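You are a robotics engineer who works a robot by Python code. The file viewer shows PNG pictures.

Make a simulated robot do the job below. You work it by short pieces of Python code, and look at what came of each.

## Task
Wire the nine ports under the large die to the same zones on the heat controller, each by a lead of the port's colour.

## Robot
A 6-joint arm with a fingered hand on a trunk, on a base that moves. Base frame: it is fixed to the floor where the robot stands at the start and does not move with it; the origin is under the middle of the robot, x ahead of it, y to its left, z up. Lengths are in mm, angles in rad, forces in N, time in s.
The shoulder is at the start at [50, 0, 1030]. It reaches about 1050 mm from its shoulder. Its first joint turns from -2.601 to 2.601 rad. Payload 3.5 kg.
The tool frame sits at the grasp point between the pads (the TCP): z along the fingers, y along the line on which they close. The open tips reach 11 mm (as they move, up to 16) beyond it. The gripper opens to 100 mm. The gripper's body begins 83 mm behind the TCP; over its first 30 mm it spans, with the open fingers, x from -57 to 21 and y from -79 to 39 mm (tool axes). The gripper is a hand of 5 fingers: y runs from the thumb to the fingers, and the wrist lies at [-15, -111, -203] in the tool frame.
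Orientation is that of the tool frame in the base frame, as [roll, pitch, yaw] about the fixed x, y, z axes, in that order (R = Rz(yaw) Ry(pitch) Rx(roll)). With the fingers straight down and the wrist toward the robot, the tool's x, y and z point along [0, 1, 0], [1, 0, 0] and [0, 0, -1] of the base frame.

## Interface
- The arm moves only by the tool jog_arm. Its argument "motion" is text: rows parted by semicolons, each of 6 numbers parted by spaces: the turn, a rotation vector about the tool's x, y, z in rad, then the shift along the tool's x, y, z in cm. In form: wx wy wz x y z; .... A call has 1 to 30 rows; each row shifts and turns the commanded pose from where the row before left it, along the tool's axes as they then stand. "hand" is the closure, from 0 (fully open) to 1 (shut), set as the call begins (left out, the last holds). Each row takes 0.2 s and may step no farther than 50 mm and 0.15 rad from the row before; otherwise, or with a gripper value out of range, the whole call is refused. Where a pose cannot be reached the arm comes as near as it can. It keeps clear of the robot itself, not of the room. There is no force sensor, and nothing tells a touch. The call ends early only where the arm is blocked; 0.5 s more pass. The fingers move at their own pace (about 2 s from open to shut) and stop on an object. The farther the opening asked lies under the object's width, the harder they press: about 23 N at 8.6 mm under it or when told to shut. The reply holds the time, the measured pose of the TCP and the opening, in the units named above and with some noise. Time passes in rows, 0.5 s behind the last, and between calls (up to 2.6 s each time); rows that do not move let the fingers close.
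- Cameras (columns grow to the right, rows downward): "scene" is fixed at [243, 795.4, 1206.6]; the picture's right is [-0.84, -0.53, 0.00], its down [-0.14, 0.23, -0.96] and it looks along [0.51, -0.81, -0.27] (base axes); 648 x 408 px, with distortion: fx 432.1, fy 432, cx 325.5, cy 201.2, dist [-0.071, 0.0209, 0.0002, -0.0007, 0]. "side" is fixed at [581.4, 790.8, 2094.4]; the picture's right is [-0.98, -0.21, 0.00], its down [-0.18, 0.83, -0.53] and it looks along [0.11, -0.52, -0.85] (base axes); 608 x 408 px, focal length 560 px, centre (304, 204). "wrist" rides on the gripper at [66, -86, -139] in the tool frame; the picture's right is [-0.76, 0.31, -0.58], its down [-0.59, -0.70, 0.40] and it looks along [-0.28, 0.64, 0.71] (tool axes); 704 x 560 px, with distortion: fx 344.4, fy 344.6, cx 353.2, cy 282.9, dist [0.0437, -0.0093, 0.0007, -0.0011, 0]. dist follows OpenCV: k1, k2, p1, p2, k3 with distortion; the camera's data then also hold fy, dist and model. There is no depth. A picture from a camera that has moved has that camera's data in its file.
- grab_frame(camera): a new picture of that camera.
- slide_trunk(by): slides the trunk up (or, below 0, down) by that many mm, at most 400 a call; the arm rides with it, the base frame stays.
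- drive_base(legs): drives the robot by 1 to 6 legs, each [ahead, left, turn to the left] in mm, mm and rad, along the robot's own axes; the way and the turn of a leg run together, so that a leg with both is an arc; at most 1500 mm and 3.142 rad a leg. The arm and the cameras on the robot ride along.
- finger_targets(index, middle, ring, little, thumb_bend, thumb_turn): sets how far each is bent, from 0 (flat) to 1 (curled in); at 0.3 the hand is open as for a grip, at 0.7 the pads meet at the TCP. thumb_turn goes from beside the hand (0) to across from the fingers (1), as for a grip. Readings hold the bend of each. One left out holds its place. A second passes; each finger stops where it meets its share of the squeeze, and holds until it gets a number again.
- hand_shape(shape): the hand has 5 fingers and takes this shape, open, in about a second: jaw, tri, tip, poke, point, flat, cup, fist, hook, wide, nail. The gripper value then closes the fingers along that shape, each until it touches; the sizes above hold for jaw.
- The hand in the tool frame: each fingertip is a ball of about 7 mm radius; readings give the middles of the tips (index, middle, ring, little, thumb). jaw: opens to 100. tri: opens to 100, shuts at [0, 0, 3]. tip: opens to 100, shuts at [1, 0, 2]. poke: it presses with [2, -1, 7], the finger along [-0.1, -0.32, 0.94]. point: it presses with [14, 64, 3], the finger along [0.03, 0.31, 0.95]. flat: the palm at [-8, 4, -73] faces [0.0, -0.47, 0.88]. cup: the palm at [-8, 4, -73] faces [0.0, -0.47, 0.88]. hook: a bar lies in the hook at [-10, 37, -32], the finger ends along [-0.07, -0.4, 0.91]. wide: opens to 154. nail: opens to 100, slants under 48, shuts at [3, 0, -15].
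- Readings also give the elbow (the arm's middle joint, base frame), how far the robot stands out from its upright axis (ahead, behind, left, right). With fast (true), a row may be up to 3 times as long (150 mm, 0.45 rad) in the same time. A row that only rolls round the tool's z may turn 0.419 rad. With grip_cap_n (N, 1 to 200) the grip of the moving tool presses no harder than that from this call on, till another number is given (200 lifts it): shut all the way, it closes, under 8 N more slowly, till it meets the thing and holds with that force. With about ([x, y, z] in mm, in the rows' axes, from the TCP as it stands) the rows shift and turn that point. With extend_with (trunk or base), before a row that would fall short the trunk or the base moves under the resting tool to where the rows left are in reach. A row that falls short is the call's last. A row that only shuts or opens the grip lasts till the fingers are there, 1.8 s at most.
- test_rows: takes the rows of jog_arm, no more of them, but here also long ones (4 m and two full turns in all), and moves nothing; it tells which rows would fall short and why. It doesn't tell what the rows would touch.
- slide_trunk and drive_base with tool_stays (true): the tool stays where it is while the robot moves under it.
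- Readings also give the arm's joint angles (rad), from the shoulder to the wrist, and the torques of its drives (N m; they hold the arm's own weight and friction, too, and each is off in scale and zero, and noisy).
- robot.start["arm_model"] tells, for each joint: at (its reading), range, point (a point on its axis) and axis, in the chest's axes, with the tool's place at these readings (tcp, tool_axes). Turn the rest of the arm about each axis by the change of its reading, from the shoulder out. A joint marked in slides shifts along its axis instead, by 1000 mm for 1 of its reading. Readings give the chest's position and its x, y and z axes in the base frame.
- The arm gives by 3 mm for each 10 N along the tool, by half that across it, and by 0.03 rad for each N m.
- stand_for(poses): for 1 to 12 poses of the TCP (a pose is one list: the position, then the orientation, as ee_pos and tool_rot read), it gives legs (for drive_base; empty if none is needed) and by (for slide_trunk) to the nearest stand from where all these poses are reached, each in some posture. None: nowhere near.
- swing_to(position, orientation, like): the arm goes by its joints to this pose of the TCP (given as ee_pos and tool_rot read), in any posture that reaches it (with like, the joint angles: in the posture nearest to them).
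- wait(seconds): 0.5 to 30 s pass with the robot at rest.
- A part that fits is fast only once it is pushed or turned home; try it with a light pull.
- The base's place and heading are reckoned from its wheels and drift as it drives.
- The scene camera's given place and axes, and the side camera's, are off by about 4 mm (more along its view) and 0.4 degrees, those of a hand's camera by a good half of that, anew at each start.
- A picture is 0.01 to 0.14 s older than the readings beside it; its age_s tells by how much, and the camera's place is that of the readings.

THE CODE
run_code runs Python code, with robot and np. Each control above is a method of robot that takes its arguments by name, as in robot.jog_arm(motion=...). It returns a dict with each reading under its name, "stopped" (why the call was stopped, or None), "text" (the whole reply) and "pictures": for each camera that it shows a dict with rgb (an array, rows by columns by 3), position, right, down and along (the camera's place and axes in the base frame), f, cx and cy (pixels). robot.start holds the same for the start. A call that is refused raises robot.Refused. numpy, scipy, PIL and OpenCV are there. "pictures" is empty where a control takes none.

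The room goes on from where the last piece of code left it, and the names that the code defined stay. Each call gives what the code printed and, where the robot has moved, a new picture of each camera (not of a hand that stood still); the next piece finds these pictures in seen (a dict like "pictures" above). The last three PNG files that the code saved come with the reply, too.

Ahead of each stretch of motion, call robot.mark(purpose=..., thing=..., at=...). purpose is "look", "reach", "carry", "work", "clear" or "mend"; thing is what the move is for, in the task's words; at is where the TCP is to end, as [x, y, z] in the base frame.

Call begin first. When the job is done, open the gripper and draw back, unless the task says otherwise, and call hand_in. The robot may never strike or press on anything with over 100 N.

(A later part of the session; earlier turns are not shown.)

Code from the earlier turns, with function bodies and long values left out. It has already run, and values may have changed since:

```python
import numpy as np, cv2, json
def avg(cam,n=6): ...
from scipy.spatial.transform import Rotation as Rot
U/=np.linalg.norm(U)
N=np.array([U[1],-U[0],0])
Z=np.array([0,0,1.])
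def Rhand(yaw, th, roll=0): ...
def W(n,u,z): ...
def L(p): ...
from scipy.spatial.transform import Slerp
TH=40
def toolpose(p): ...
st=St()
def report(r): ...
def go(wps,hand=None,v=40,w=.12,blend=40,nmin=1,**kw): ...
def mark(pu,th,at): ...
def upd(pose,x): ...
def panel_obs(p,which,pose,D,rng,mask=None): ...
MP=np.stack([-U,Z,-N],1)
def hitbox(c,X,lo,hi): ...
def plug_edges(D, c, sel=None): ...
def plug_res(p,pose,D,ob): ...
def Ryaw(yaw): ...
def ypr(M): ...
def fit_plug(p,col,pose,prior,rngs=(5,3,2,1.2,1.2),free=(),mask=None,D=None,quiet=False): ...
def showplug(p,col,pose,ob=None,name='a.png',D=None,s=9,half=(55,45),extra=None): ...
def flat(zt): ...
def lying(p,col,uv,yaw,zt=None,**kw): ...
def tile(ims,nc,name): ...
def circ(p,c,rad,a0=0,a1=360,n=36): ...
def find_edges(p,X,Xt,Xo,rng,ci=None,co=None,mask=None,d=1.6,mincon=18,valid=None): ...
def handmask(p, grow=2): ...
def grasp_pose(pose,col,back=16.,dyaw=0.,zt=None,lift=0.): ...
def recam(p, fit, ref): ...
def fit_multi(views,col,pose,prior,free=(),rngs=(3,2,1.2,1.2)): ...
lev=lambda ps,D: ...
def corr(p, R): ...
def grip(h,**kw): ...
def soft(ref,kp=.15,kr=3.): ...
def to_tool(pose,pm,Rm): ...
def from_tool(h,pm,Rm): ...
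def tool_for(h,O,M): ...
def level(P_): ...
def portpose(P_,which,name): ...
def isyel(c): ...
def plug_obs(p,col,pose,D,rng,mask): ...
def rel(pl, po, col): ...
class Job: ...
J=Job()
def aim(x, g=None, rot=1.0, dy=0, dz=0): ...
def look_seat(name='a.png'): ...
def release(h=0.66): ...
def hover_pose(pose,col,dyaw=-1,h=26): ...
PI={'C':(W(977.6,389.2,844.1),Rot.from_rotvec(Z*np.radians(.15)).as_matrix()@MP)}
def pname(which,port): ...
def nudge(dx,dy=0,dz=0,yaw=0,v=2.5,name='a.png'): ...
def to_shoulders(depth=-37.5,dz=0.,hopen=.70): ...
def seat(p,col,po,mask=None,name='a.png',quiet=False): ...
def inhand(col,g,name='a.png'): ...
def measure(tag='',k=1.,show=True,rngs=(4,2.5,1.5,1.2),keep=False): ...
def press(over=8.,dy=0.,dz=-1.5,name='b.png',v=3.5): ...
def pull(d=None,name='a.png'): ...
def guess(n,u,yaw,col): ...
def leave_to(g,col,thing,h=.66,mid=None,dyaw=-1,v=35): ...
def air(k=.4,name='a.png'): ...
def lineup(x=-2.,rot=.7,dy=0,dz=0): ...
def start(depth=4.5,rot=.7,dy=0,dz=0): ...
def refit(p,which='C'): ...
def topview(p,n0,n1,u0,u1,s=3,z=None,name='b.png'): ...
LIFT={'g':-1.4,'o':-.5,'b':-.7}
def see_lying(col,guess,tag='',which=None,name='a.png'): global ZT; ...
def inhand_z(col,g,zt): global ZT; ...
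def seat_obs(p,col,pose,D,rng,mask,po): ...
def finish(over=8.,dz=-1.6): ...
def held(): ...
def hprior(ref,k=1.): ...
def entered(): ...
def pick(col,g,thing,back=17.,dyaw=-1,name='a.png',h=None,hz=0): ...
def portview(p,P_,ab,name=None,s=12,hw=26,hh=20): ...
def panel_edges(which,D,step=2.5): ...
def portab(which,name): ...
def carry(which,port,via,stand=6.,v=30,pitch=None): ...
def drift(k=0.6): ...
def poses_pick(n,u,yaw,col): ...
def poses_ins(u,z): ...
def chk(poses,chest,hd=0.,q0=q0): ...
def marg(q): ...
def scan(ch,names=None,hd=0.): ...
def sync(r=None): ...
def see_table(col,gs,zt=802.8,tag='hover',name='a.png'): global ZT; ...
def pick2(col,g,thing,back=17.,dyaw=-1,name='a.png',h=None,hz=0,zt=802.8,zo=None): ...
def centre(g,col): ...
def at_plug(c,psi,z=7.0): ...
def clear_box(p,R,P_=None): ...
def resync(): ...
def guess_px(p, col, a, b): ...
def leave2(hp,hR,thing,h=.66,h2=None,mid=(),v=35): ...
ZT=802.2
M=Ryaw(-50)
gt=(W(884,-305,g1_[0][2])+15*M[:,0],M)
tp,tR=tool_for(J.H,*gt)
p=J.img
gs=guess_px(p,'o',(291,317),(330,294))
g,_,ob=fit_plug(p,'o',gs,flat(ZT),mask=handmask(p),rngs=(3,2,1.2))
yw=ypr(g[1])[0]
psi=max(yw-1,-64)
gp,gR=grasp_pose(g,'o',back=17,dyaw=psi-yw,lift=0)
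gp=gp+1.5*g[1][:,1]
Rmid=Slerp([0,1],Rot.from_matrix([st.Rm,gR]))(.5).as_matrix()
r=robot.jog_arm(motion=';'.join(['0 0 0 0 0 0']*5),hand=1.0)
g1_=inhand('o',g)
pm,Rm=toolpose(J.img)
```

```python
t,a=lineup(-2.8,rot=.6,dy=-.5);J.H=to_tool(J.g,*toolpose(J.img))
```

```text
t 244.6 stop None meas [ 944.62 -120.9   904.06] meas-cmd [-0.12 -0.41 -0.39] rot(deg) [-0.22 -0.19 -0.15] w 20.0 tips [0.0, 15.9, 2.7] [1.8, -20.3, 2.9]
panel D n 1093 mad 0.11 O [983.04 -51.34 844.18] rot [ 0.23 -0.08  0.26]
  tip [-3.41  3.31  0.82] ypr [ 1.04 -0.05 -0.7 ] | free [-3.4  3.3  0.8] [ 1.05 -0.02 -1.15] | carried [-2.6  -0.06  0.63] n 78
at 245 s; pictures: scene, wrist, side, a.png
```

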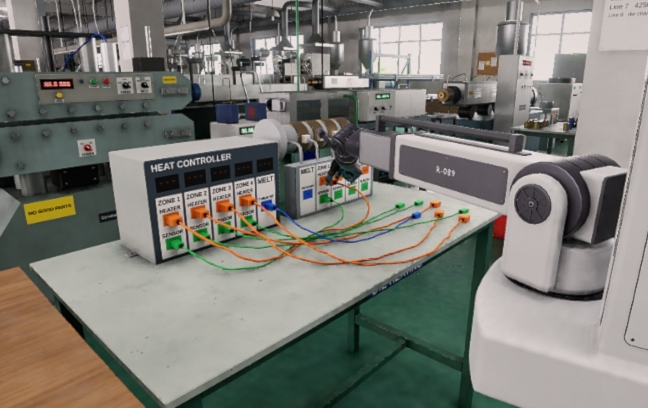

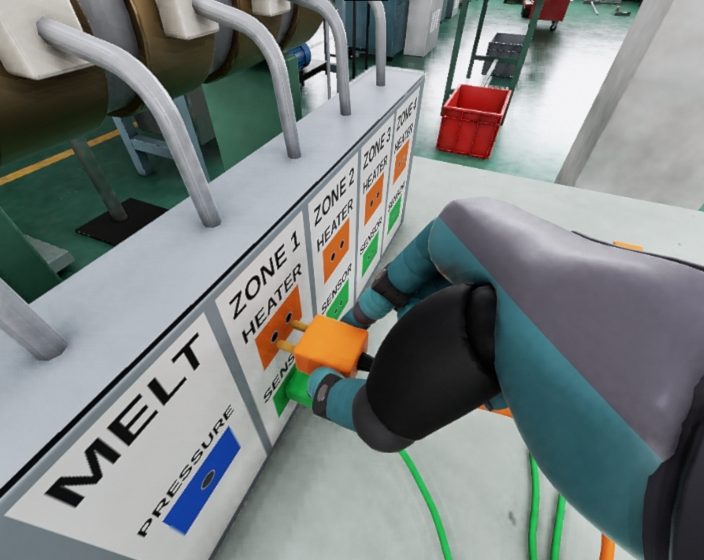

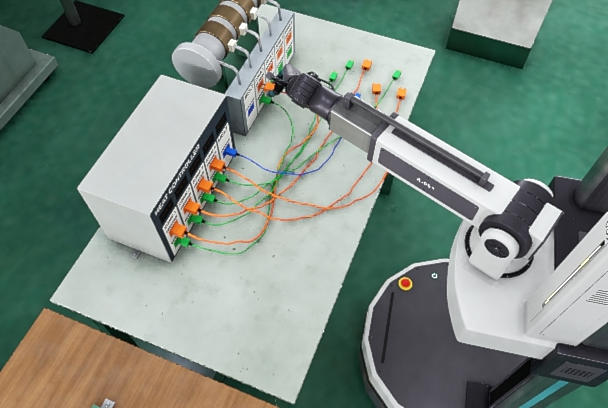

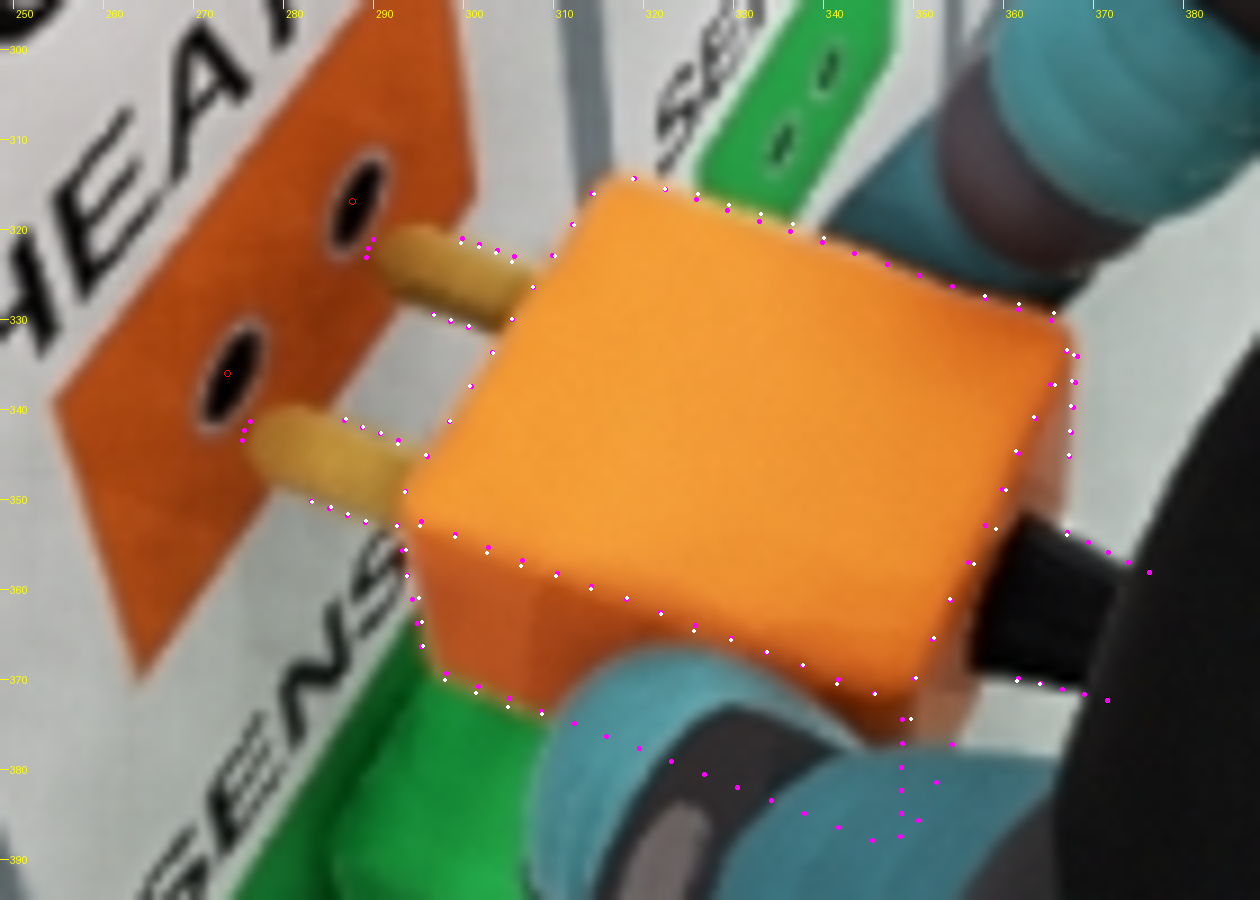

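```python
t,a=start(5,rot=.6,dy=.4,dz=-.2);print(entered())
```

```text
t 245.9 stop None meas [ 952.09 -125.39  903.22] meas-cmd [-1.04 -2.4  -0.21] rot(deg) [-0.36  0.05 -0.07] w 19.9 tips [0.0, 15.9, 2.7] [0.9, -19.7, 2.7]
[-0.61, 27.23, -1.4, 1.35, -0.49, 0.45, -0.13]
panel D n 1015 mad 0.11 O [983.07 -52.49 844.11] rot [ 0.11 -0.13  0.27]
  tip [3.61 0.41 0.36] ypr [ 2.03 -0.89 -1.38] | free [3.35 1.26 1.12] [ 2.52 -0.86 -0.99] | carried [ 4.09 -0.51 -0.25] n 68
True
at 246 s; pictures: scene, wrist, side, a.png
```

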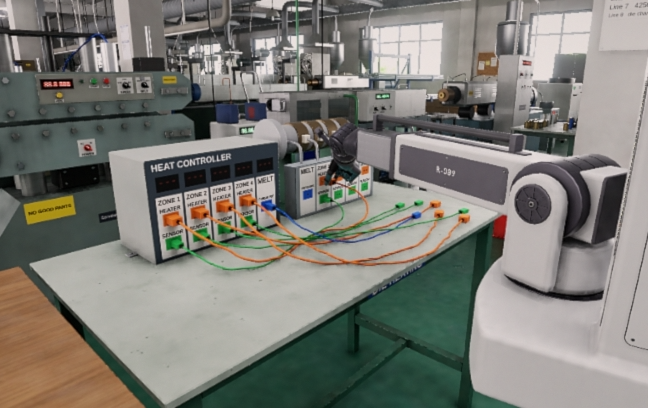

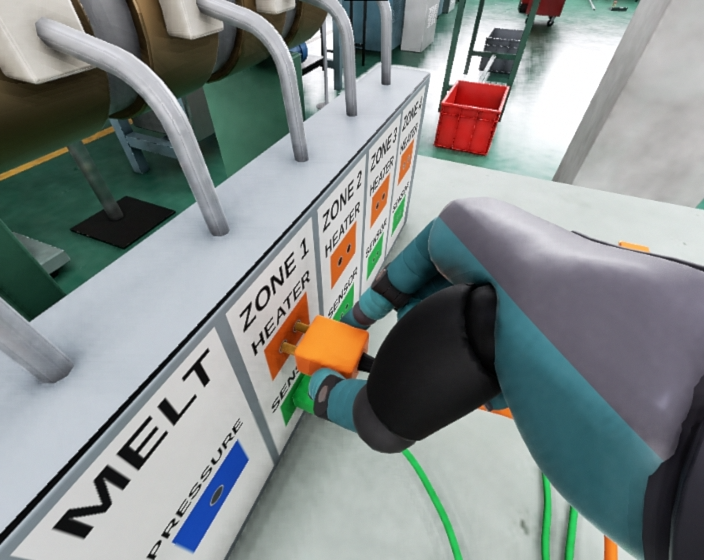

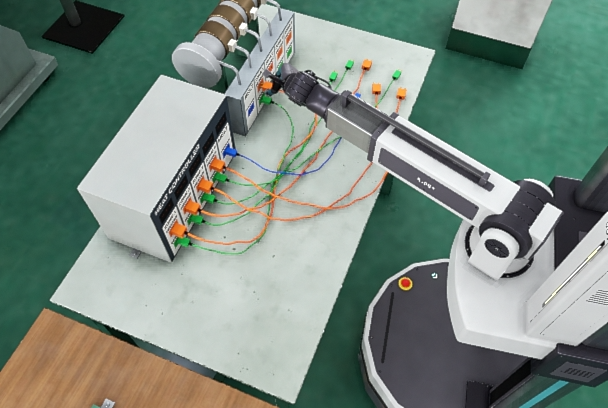

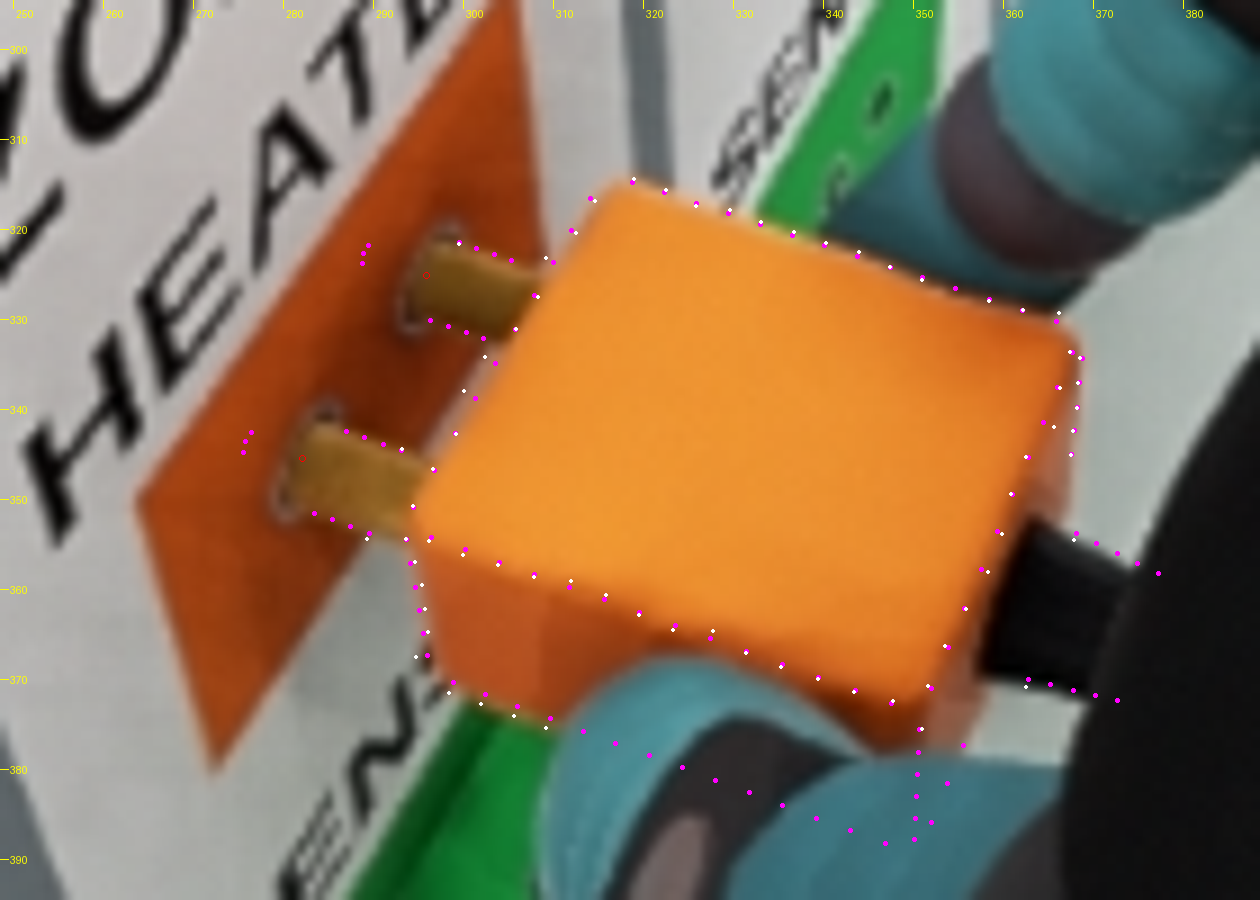

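```python
gap=press(8.,dy=3.0,dz=-1.4)
if gap<0.4: pull(10.3)
```

```text
t 247.7 stop None meas [ 964.12 -122.61  905.32] meas-cmd [-6.59 -2.71  3.25] rot(deg) [-0.49  0.06 -0.24] w 19.0 tips [0.0, 15.9, 2.7] [-1.7, -18.2, 1.5]
  seat gap 4.59 yz [ 0.15 -0.11] ypr [ 0.4  -0.92 -0.09] score 30
  hand depth -18.94 torques [-4.51, 23.25, -1.52, 14.52, 0.45, 1.53, 0.02]
at 248 s; pictures: scene, wrist, side, b.png
```

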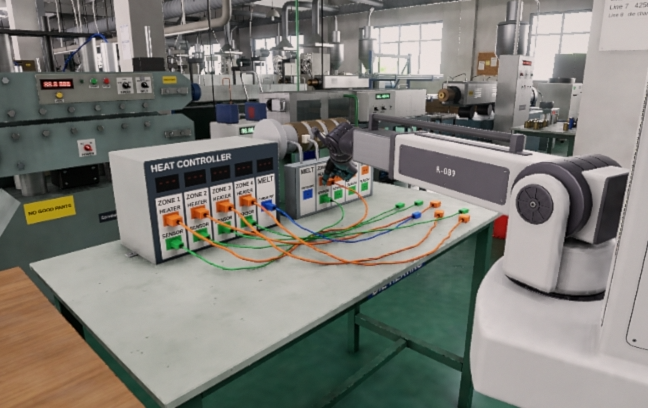

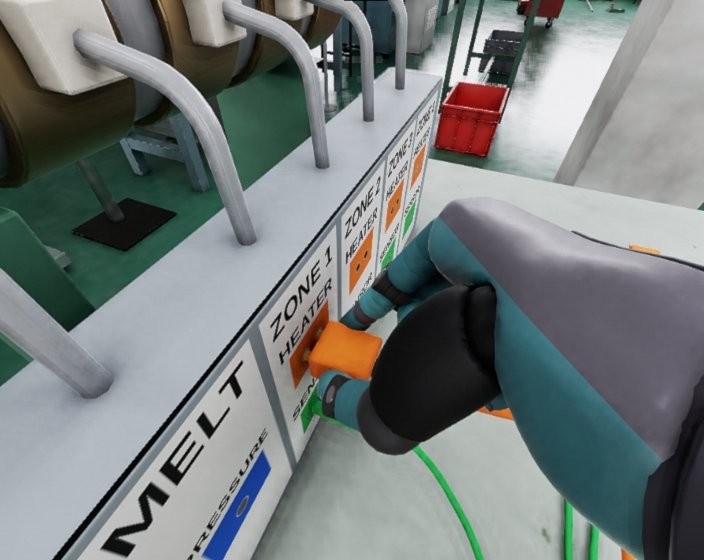

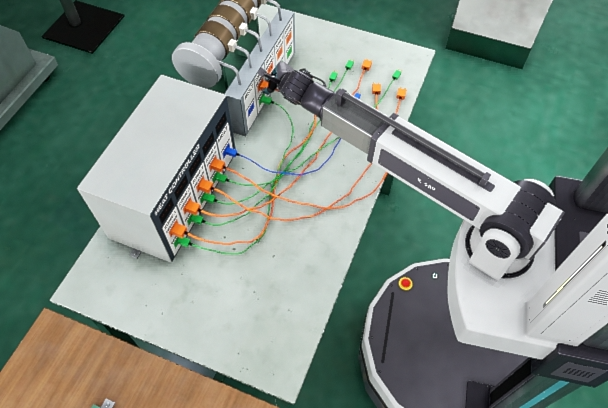

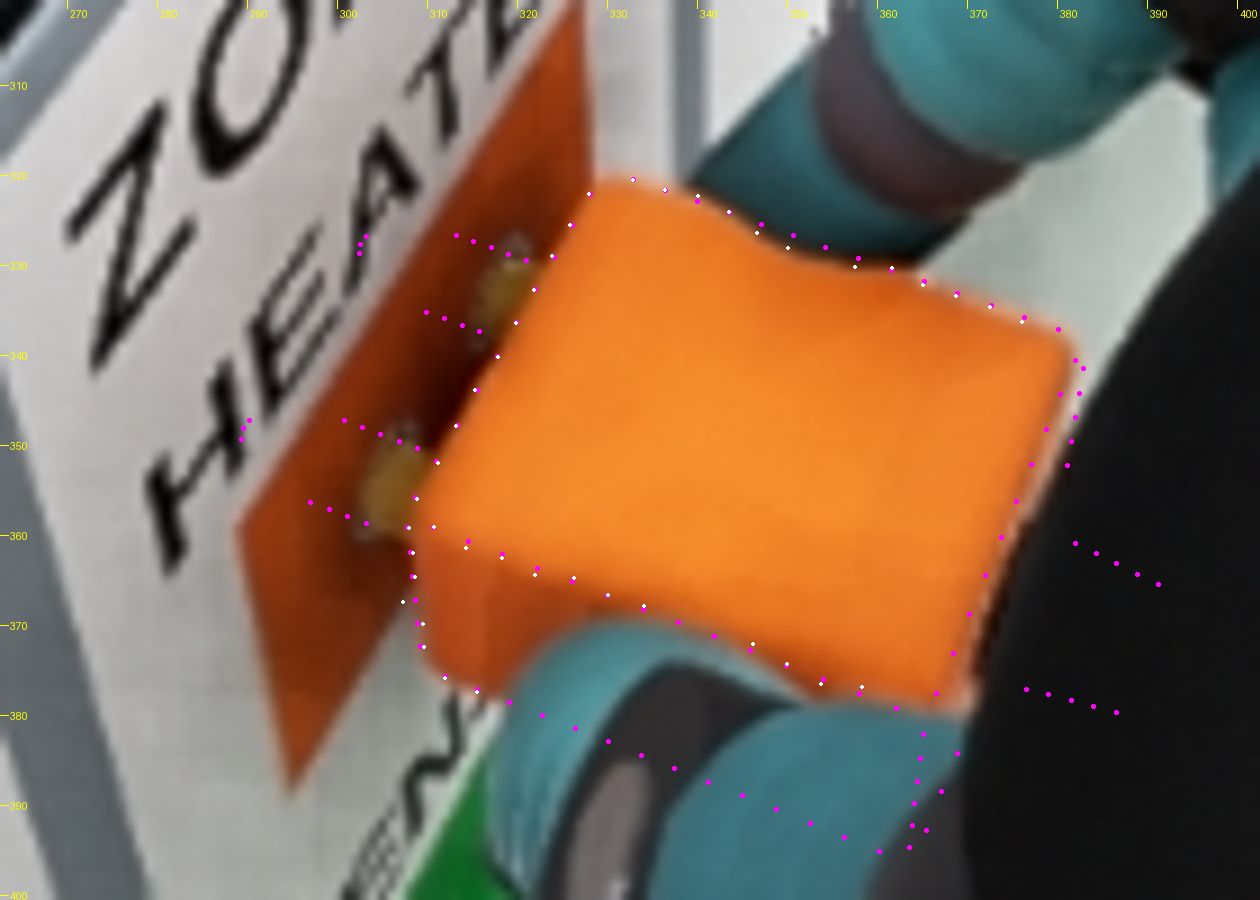

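```python
gap=nudge(3.0,dy=0,dz=1.8,v=2.,name='b.png')
```

```text
t 248.3 stop None meas [ 968.84 -122.82  903.84] meas-cmd [-4.87 -2.93 -0.04] rot(deg) [-0.44  0.08 -0.17] w 19.1 tips [0.0, 16.6, 3.0] [-0.6, -18.2, 2.3]
  seat gap -0.13 yz [ 0.11 -0.06] ypr [ 0.08 -0.25 -0.19] score 30
  hand depth -14.79 torques [-4.56, 24.79, -2.09, 12.85, 0.44, 1.58, 0.13]
at 248 s; pictures: scene, wrist, side, b.png
```

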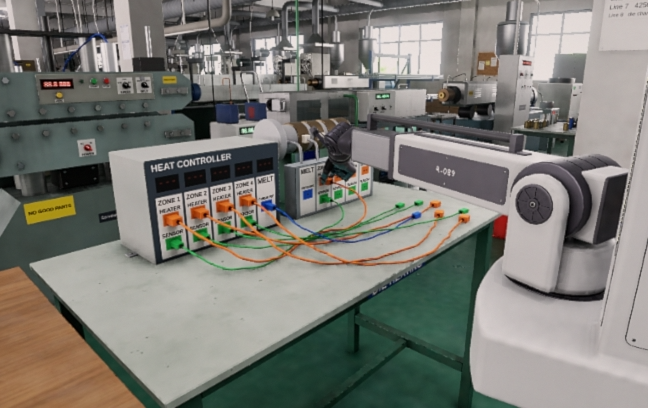

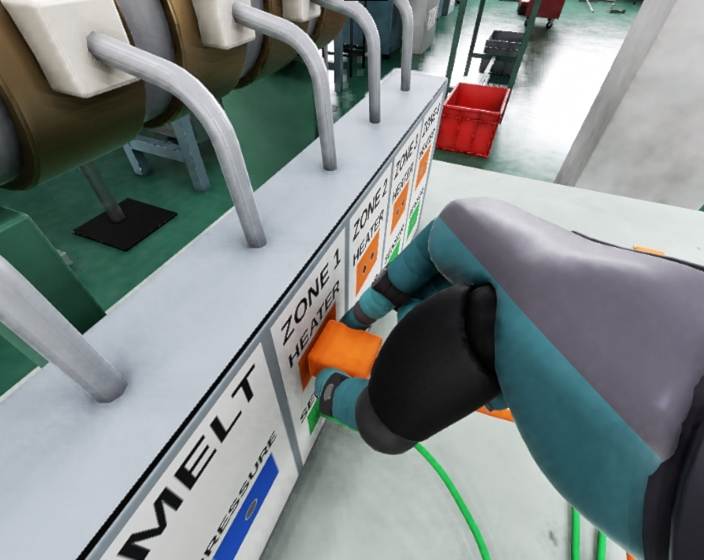

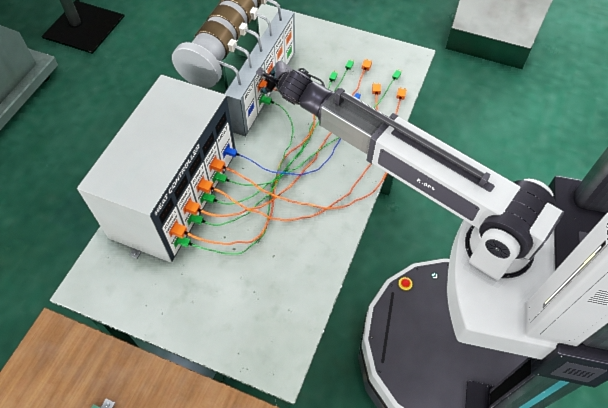

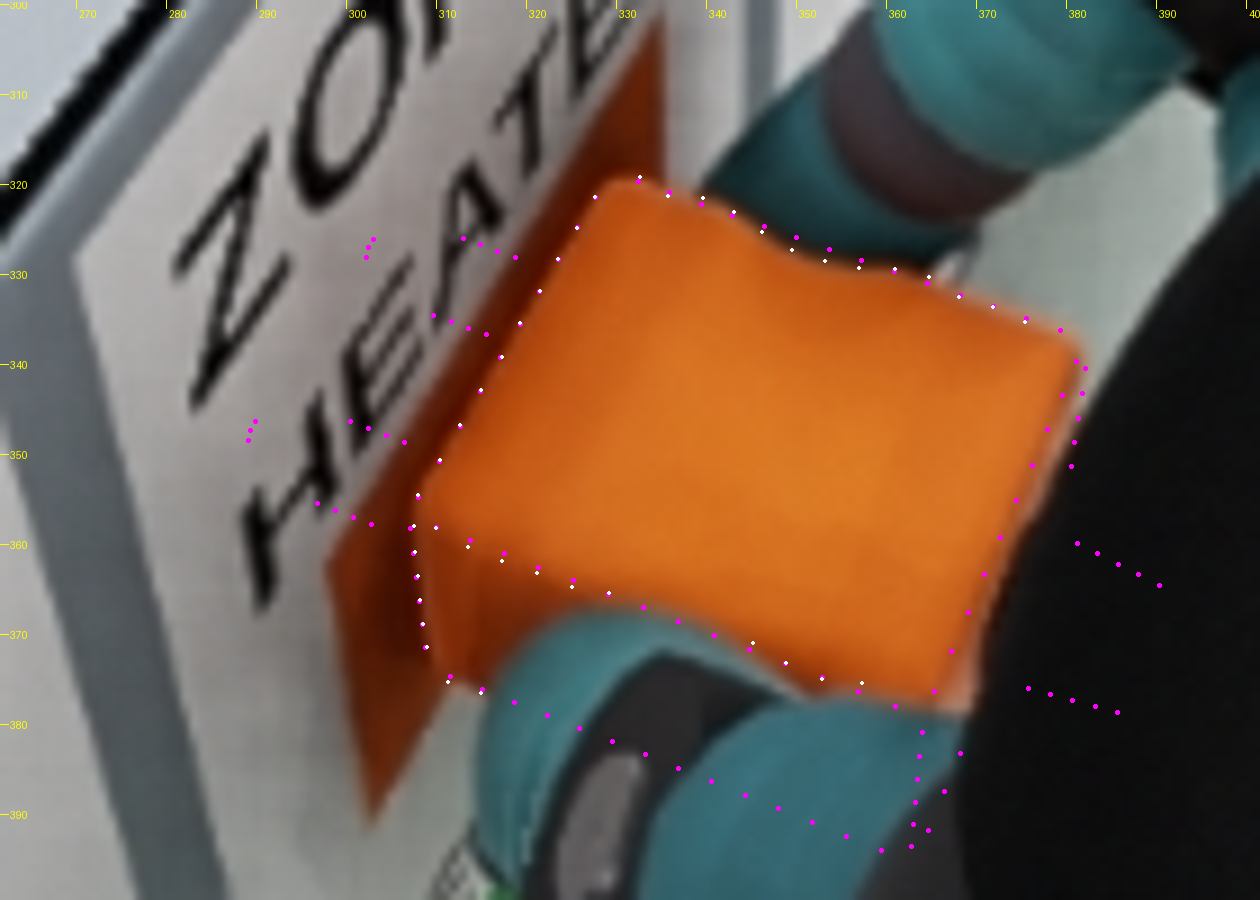

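```python
J.bias=(2.0,-0.6);pull(8.3)
ps=avg('side');topview(ps,540,1000,-480,140,s=2,z=802.8,name='b.png')
```

```text
t 249.2 stop None meas [ 966.21 -123.24  904.31] meas-cmd [ 0.8  -2.3  -0.16] rot(deg) [-0.54 -0.1   0.04] w 18.1 tips [1.0, 15.8, 3.8] [2.3, -18.1, 2.2]
  seat gap -0.15 yz [ 0.07 -0.04] ypr [-0.07 -0.69  0.71] score 36
  hand depth -17.11 torques [-0.6, 22.76, -1.8, -5.28, -0.33, -0.4, -0.29]
at 249 s; pictures: scene, wrist, side, a.png, b.png
```

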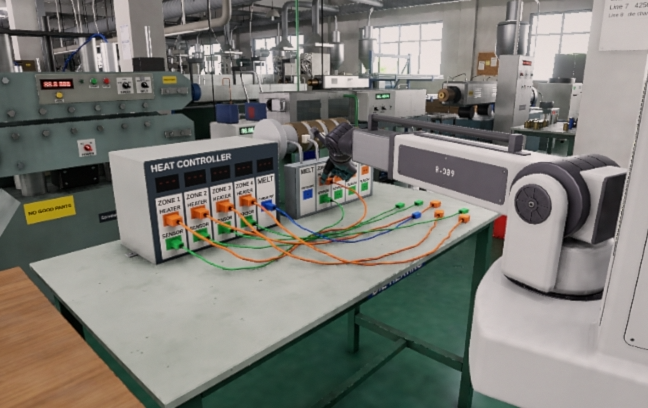

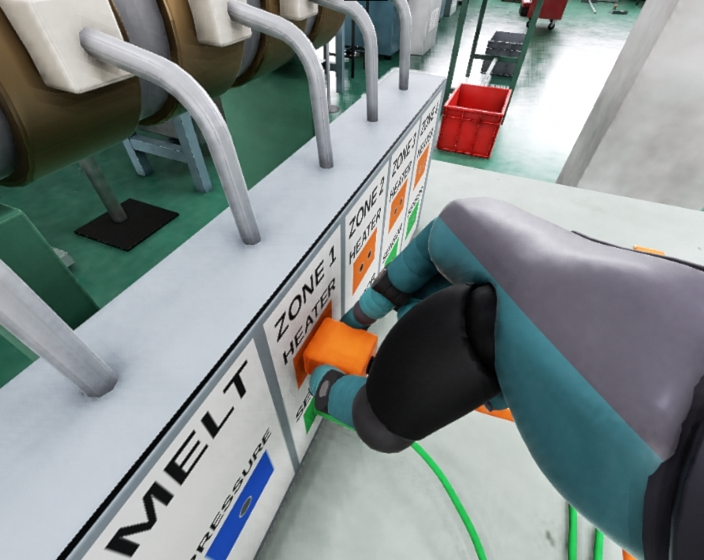

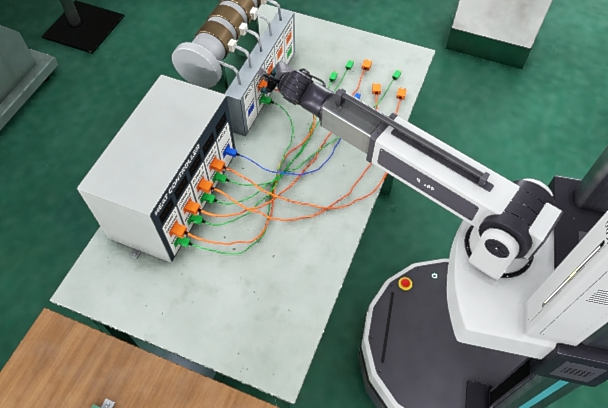

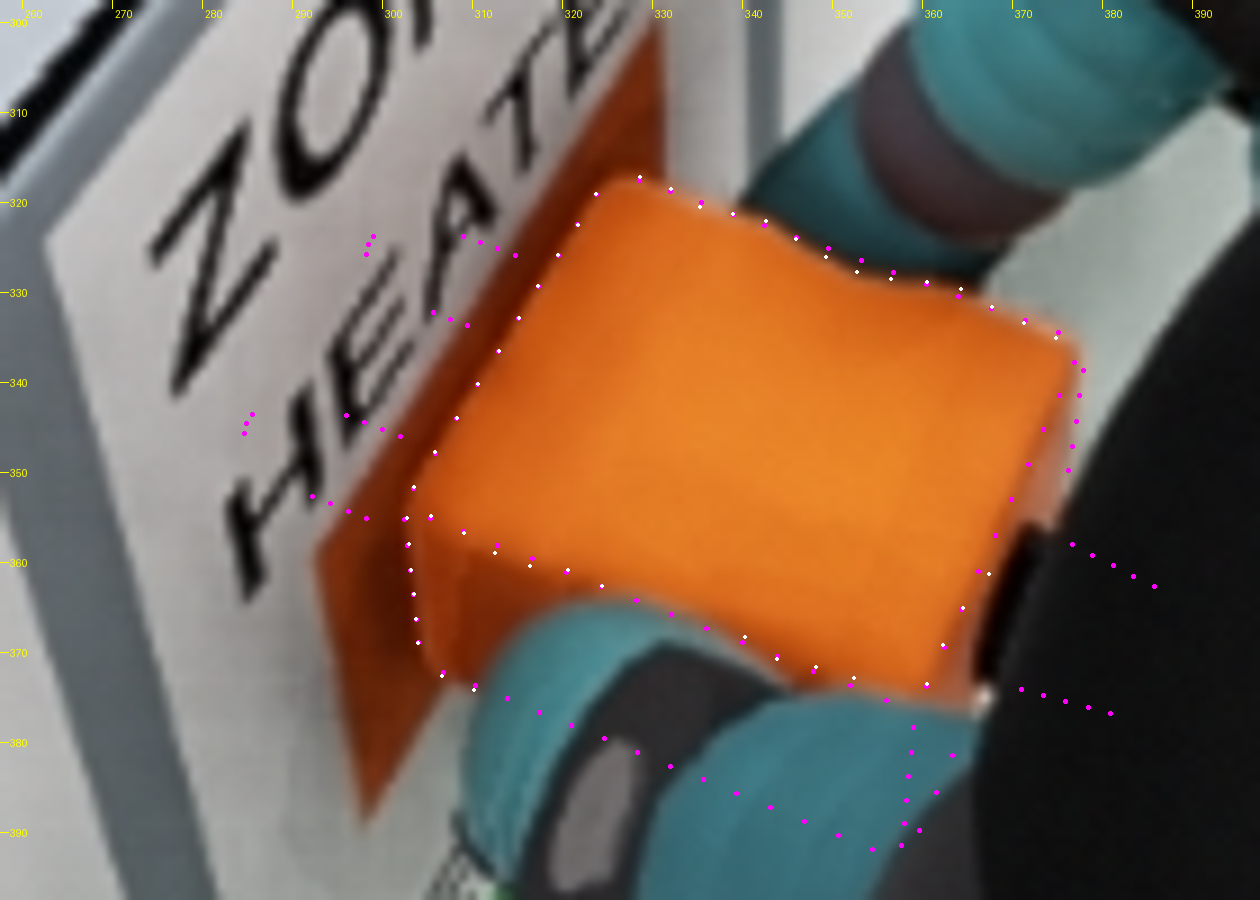

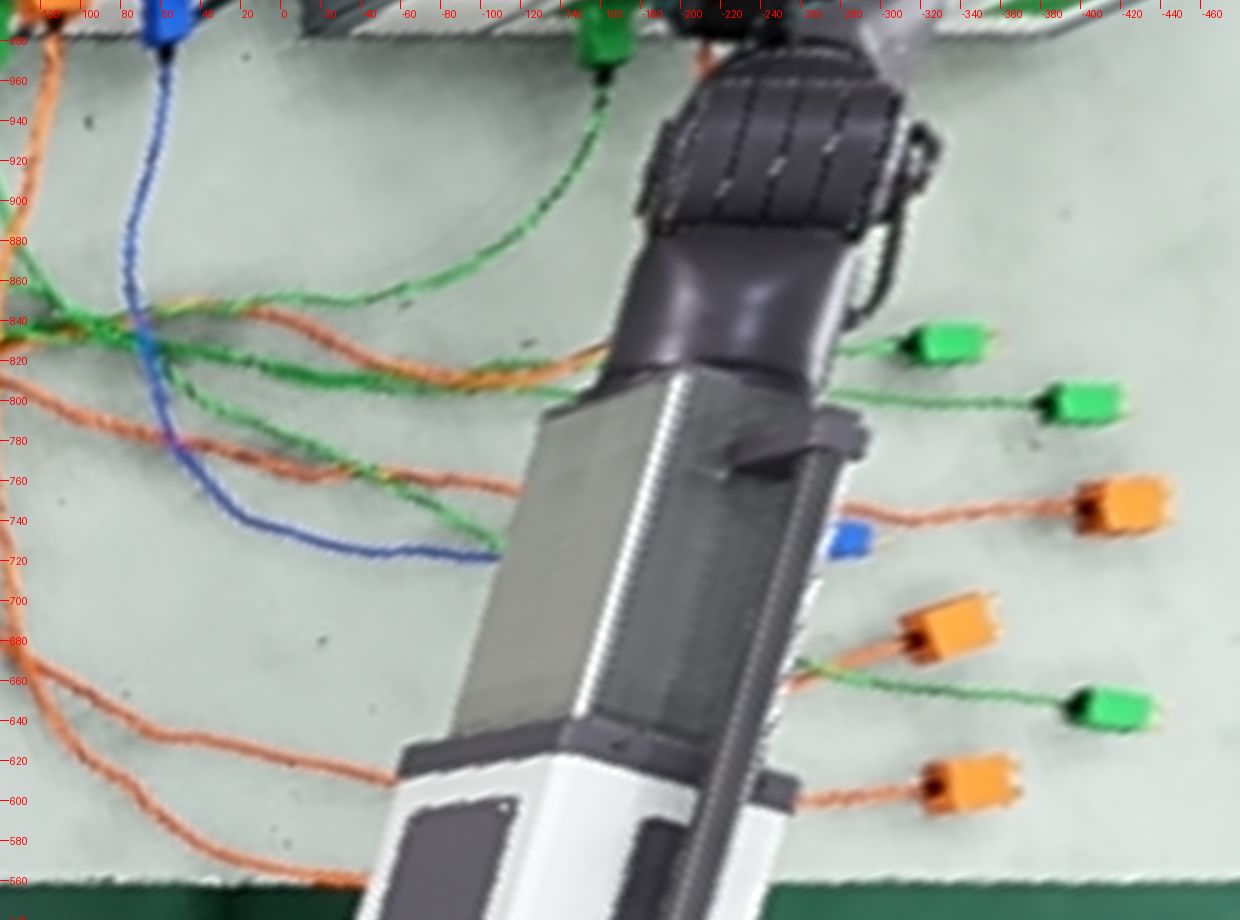

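```python
def hover2(g,col,psi=None,h=26):
    yw=ypr(g[1])[0];dy=-1 if psi is None else psi-yw
    gp,gR=grasp_pose(g,col,back=17,dyaw=dy);return gp+h*Z-8*g[1][:,0],gR
def pick3(col,g,thing,psi=None,back=17.,h=None,side=0.,hz=0.,name='a.png',zt=None):
    J.col=col;yw=ypr(g[1])[0];dy=-1 if psi is None else psi-yw
    gp,gR=grasp_pose(g,col,back=back,dyaw=dy,lift=LIFT[col]+hz,zt=zt);gp=gp+side*g[1][:,1];resync();print(clear_box(gp,gR))
    mark('reach',thing,gp)
    go([(gp+12*Z,gR),(gp,gR)],v=11,blend=8,hand=h)
    r=robot.jog_arm(motion=';'.join(['0 0 0 0 0 0']*5),hand=1.0);report(r)
    g1_=inhand(col,g,name) if zt is None else see_table(col,g,zt,'closed',name)
    pm,Rm=toolpose(J.img);J.H=to_tool(g1_,pm,Rm);resync()
    print('  centre in tool',J.H[0]-16*J.H[1][:,0],'mid y %.1f'%((r['fingertips'][0][1]+r['fingertips'][4][1])/2),'tips above table',[round(float((pm+Rm@np.array(r['fingertips'][t]))[2]-ZT),1) for t in(0,4)]);return g1_
def finish2(over=8.,y0=1.3):
    tc=rel(from_tool(J.H,*toolpose(J.img)),J.po,J.col)[0];t=st.r['fingertips'];mid=(t[0][1]+t[4][1])/2
    dy=float(np.clip(y0-.5*tc[1]+.2*J.a[0]-.45*mid,0,3.5));dz=float(np.clip(-.9-tc[2],-2,.3));print('  lead',round(dy,1),round(dz,1))
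    gap=press(over,dy=dy,dz=dz)
    if gap<0.4: pull(float(np.clip((st.r['joint torques'][3]+8)/2.5,6,10.5)))
    return gap
ZT=802.3
g=guess(830,-322,-86,'g');hp,hR=hover2(g,'g',psi=-81);print(clear_box(hp,hR))
leave2(hp,hR,'right plug of the zone 2 sensor lead',h=.68,mid=[(W(870,-215,925),Rhand(-30,TH))])
J.col='g';g=see_table('g',g,802.3)
topview(J.img,740,940,-440,-200,s=4,z=ZT,name='b.png')
```

```text
{'cam': 53.5, 'wrist': 9.0, 'thumb': 87.5, 'base': 74.0, 'knuckle': 185.4}
t 250.7 stop None meas [ 965.06 -122.04  904.11] meas-cmd [-0.36 -1.1  -0.35] rot(deg) [-0.29  0.08 -0.01] w 35.2 tips [0.2, 23.2, 3.7] [1.1, -23.9, 1.9]
t 254.5 stop None meas [ 831.4  -310.02  836.34] meas-cmd [ 2.53 -0.92 -2.04] rot(deg) [0.22 0.03 0.1 ] w 35.2 tips [0.2, 23.2, 3.7] [1.1, -23.9, 1.9]
plug g n 79 mad 0.23 front [ 831.69 -336.88  807.95] ypr [-88.49  -0.     0.  ]
  free fit vs flat [13.82 -0.84 -1.95] [ 1.45 -2.29  0.11]
at 254 s; pictures: scene, wrist, side, a.png, b.png
```

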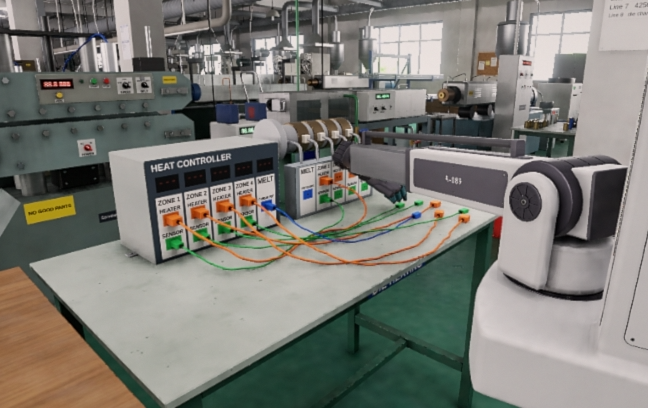

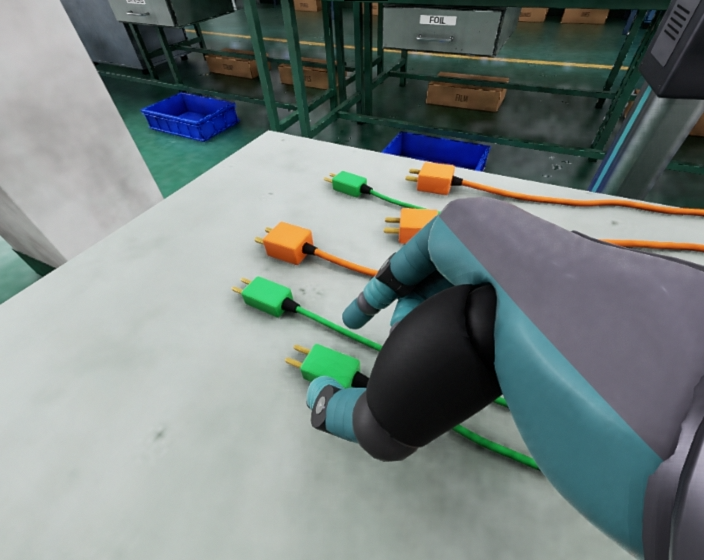

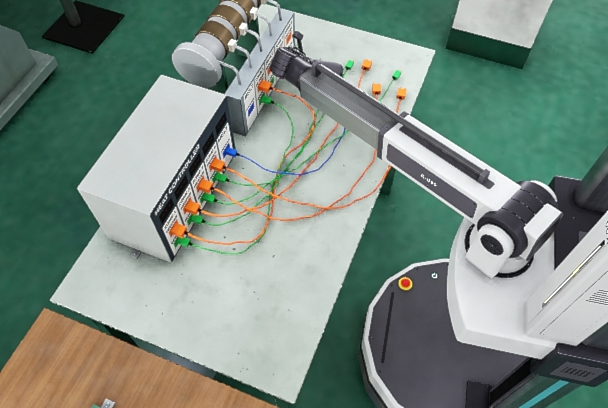

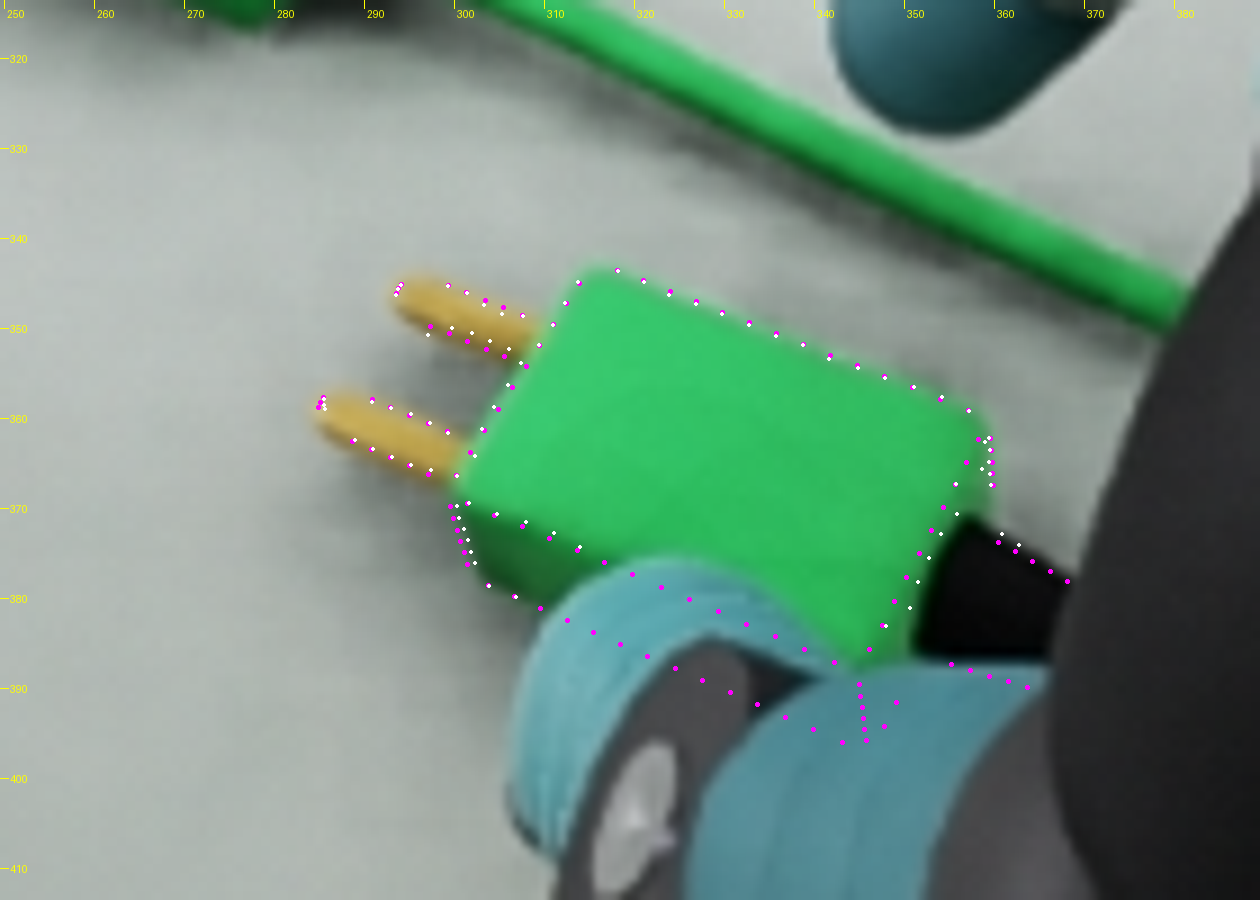

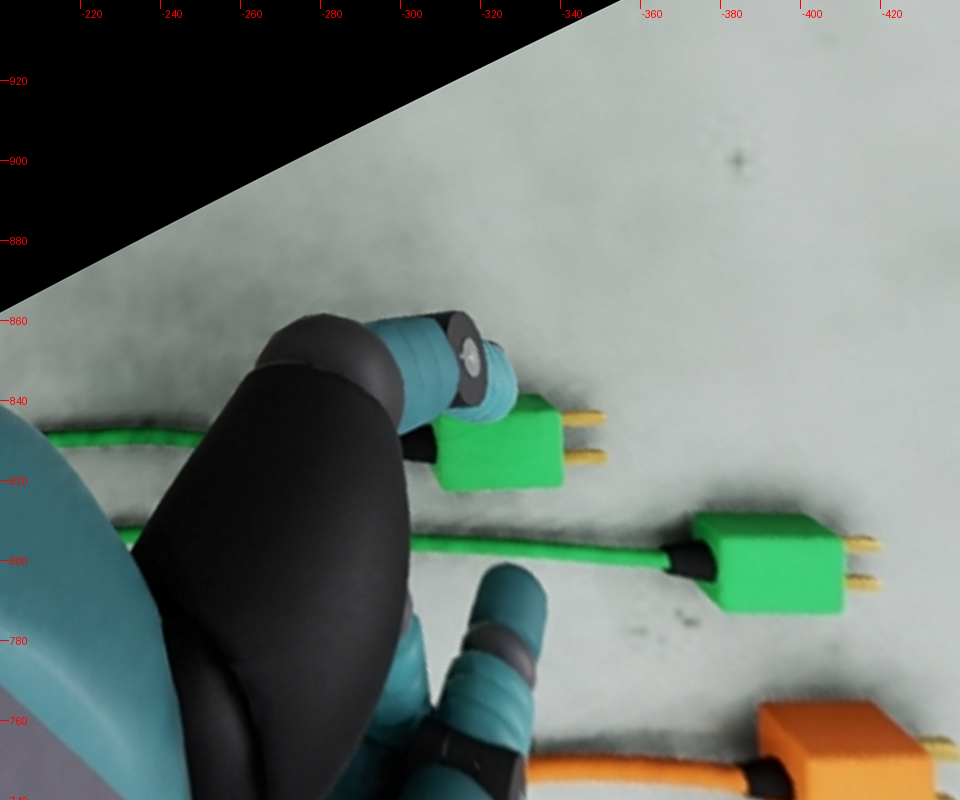

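```python
g1_=pick3('g',g,'right plug of the zone 2 sensor lead',psi=-81.5,h=.735,side=1.2,zt=802.3,hz=.2);print(held())
```

```text
{'cam': 49.9, 'wrist': 4.5, 'thumb': 84.2, 'base': 70.4, 'knuckle': 182.1}
t 255.8 stop None meas [ 828.92 -317.02  811.98] meas-cmd [-3.12  0.18  0.8 ] rot(deg) [-0.13 -0.32  0.14] w 29.7 tips [0.1, 20.6, 4.0] [0.0, -21.1, 3.0]
t 257.9 stop None meas [ 829.01 -316.93  811.81] meas-cmd [-3.03  0.27  0.64] rot(deg) [-0.1  -0.27  0.15] w 19.1 tips [-0.2, 16.5, 2.4] [1.2, -12.5, 2.0]
plug g n 72 mad 0.28 front [ 828.82 -335.6   807.95] ypr [-82.32  -0.     0.  ]
  free fit vs flat [12.99 -0.02 -0.23] [ 0.55 -0.67  4.23]
  centre in tool [-0.63  2.74  4.51] mid y 2.0 tips above table [7.5, 8.8]
  tip distance 29.0
True
at 258 s; pictures: scene, wrist, side, a.png
```

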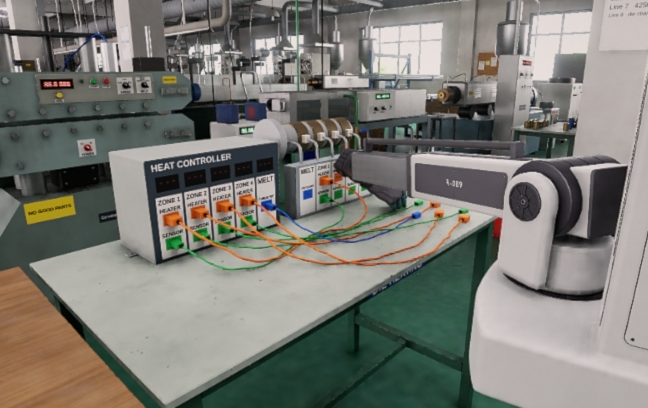

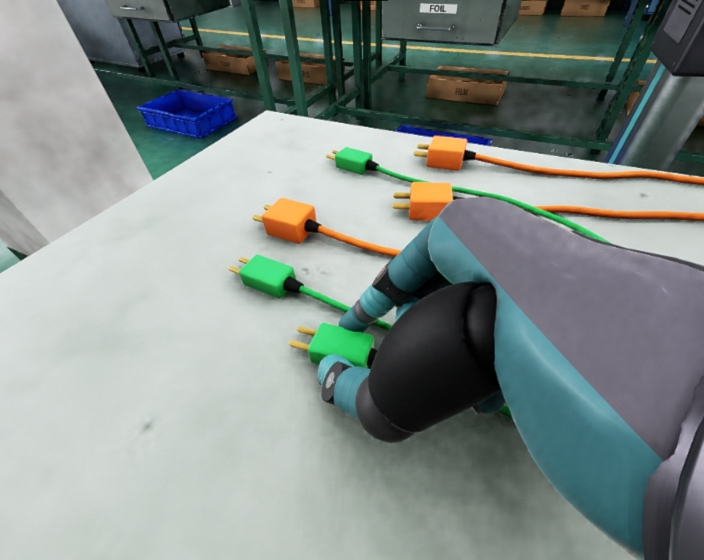

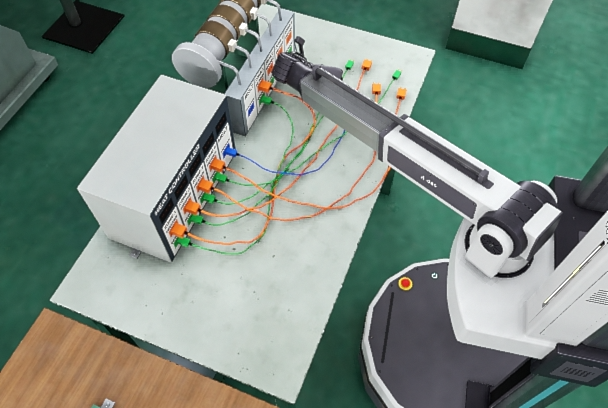

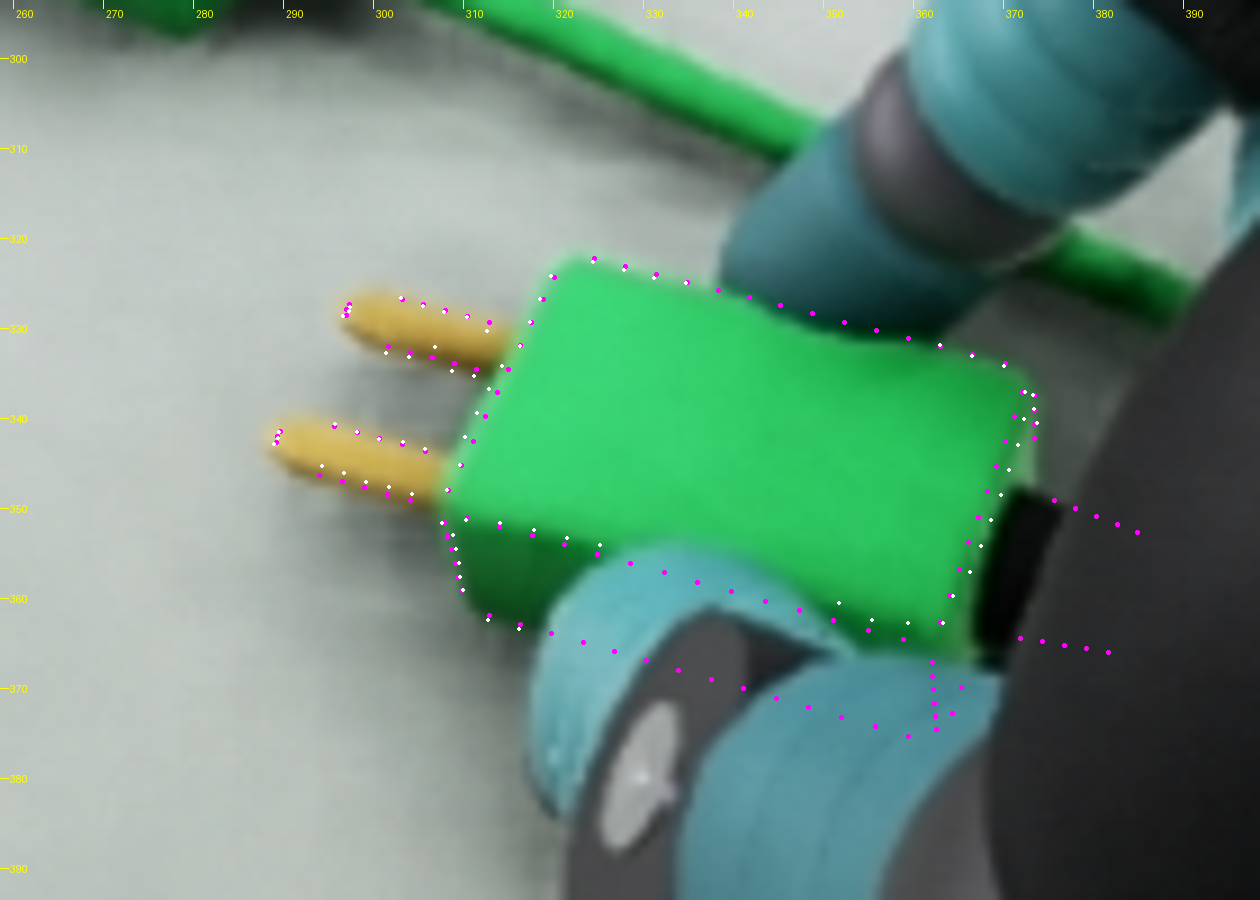

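```python
print(st.r['joint torques'])
gf,_,_=fit_plug(J.img,'g',g1_,soft(g1_,.3,1),mask=handmask(J.img),rngs=(2,1.5,1.2),quiet=True);J.H=to_tool(gf,*toolpose(J.img))
PI['D']=(W(982.6,-51.7,844.2),Rot.from_rotvec(np.radians(W(.13,-.1,.28))).as_matrix()@MP)
t,a=carry('D','S2',via=lambda tp,tR:[(st.p+35*Z-4*N,Rhand(-76,TH)),(W(865,-255,868),Rhand(-28,TH)),(tp-28*N+6*Z-6*U,tR)],stand=7,v=28)
print(st.r['joint torques'])
```

```text
[0.17, 29.82, -1.86, -5.89, -1.08, -0.52, -0.19]
t 261.3 stop None meas [ 946.74 -187.87  846.13] meas-cmd [ 1.83  0.81 -1.76] rot(deg) [-0.22  0.02 -0.37] w 17.5 tips [0.5, 16.5, 2.7] [1.1, -12.8, 3.3]
panel D n 901 mad 0.10 O [982.14 -52.69 842.99] rot [ 0.12 -0.09  0.26]
  tip [-3.84  1.66  0.38] ypr [-1.87 -1.48 -0.18] | free [-3.95  1.89  0.78] [-1.76 -1.91 -0.04] | carried [-4.67  1.56 -0.58] n 69
[-0.09, 25.55, -1.2, -5.6, -0.62, 0.14, -0.15]
at 261 s; pictures: scene, wrist, side, a.png
```

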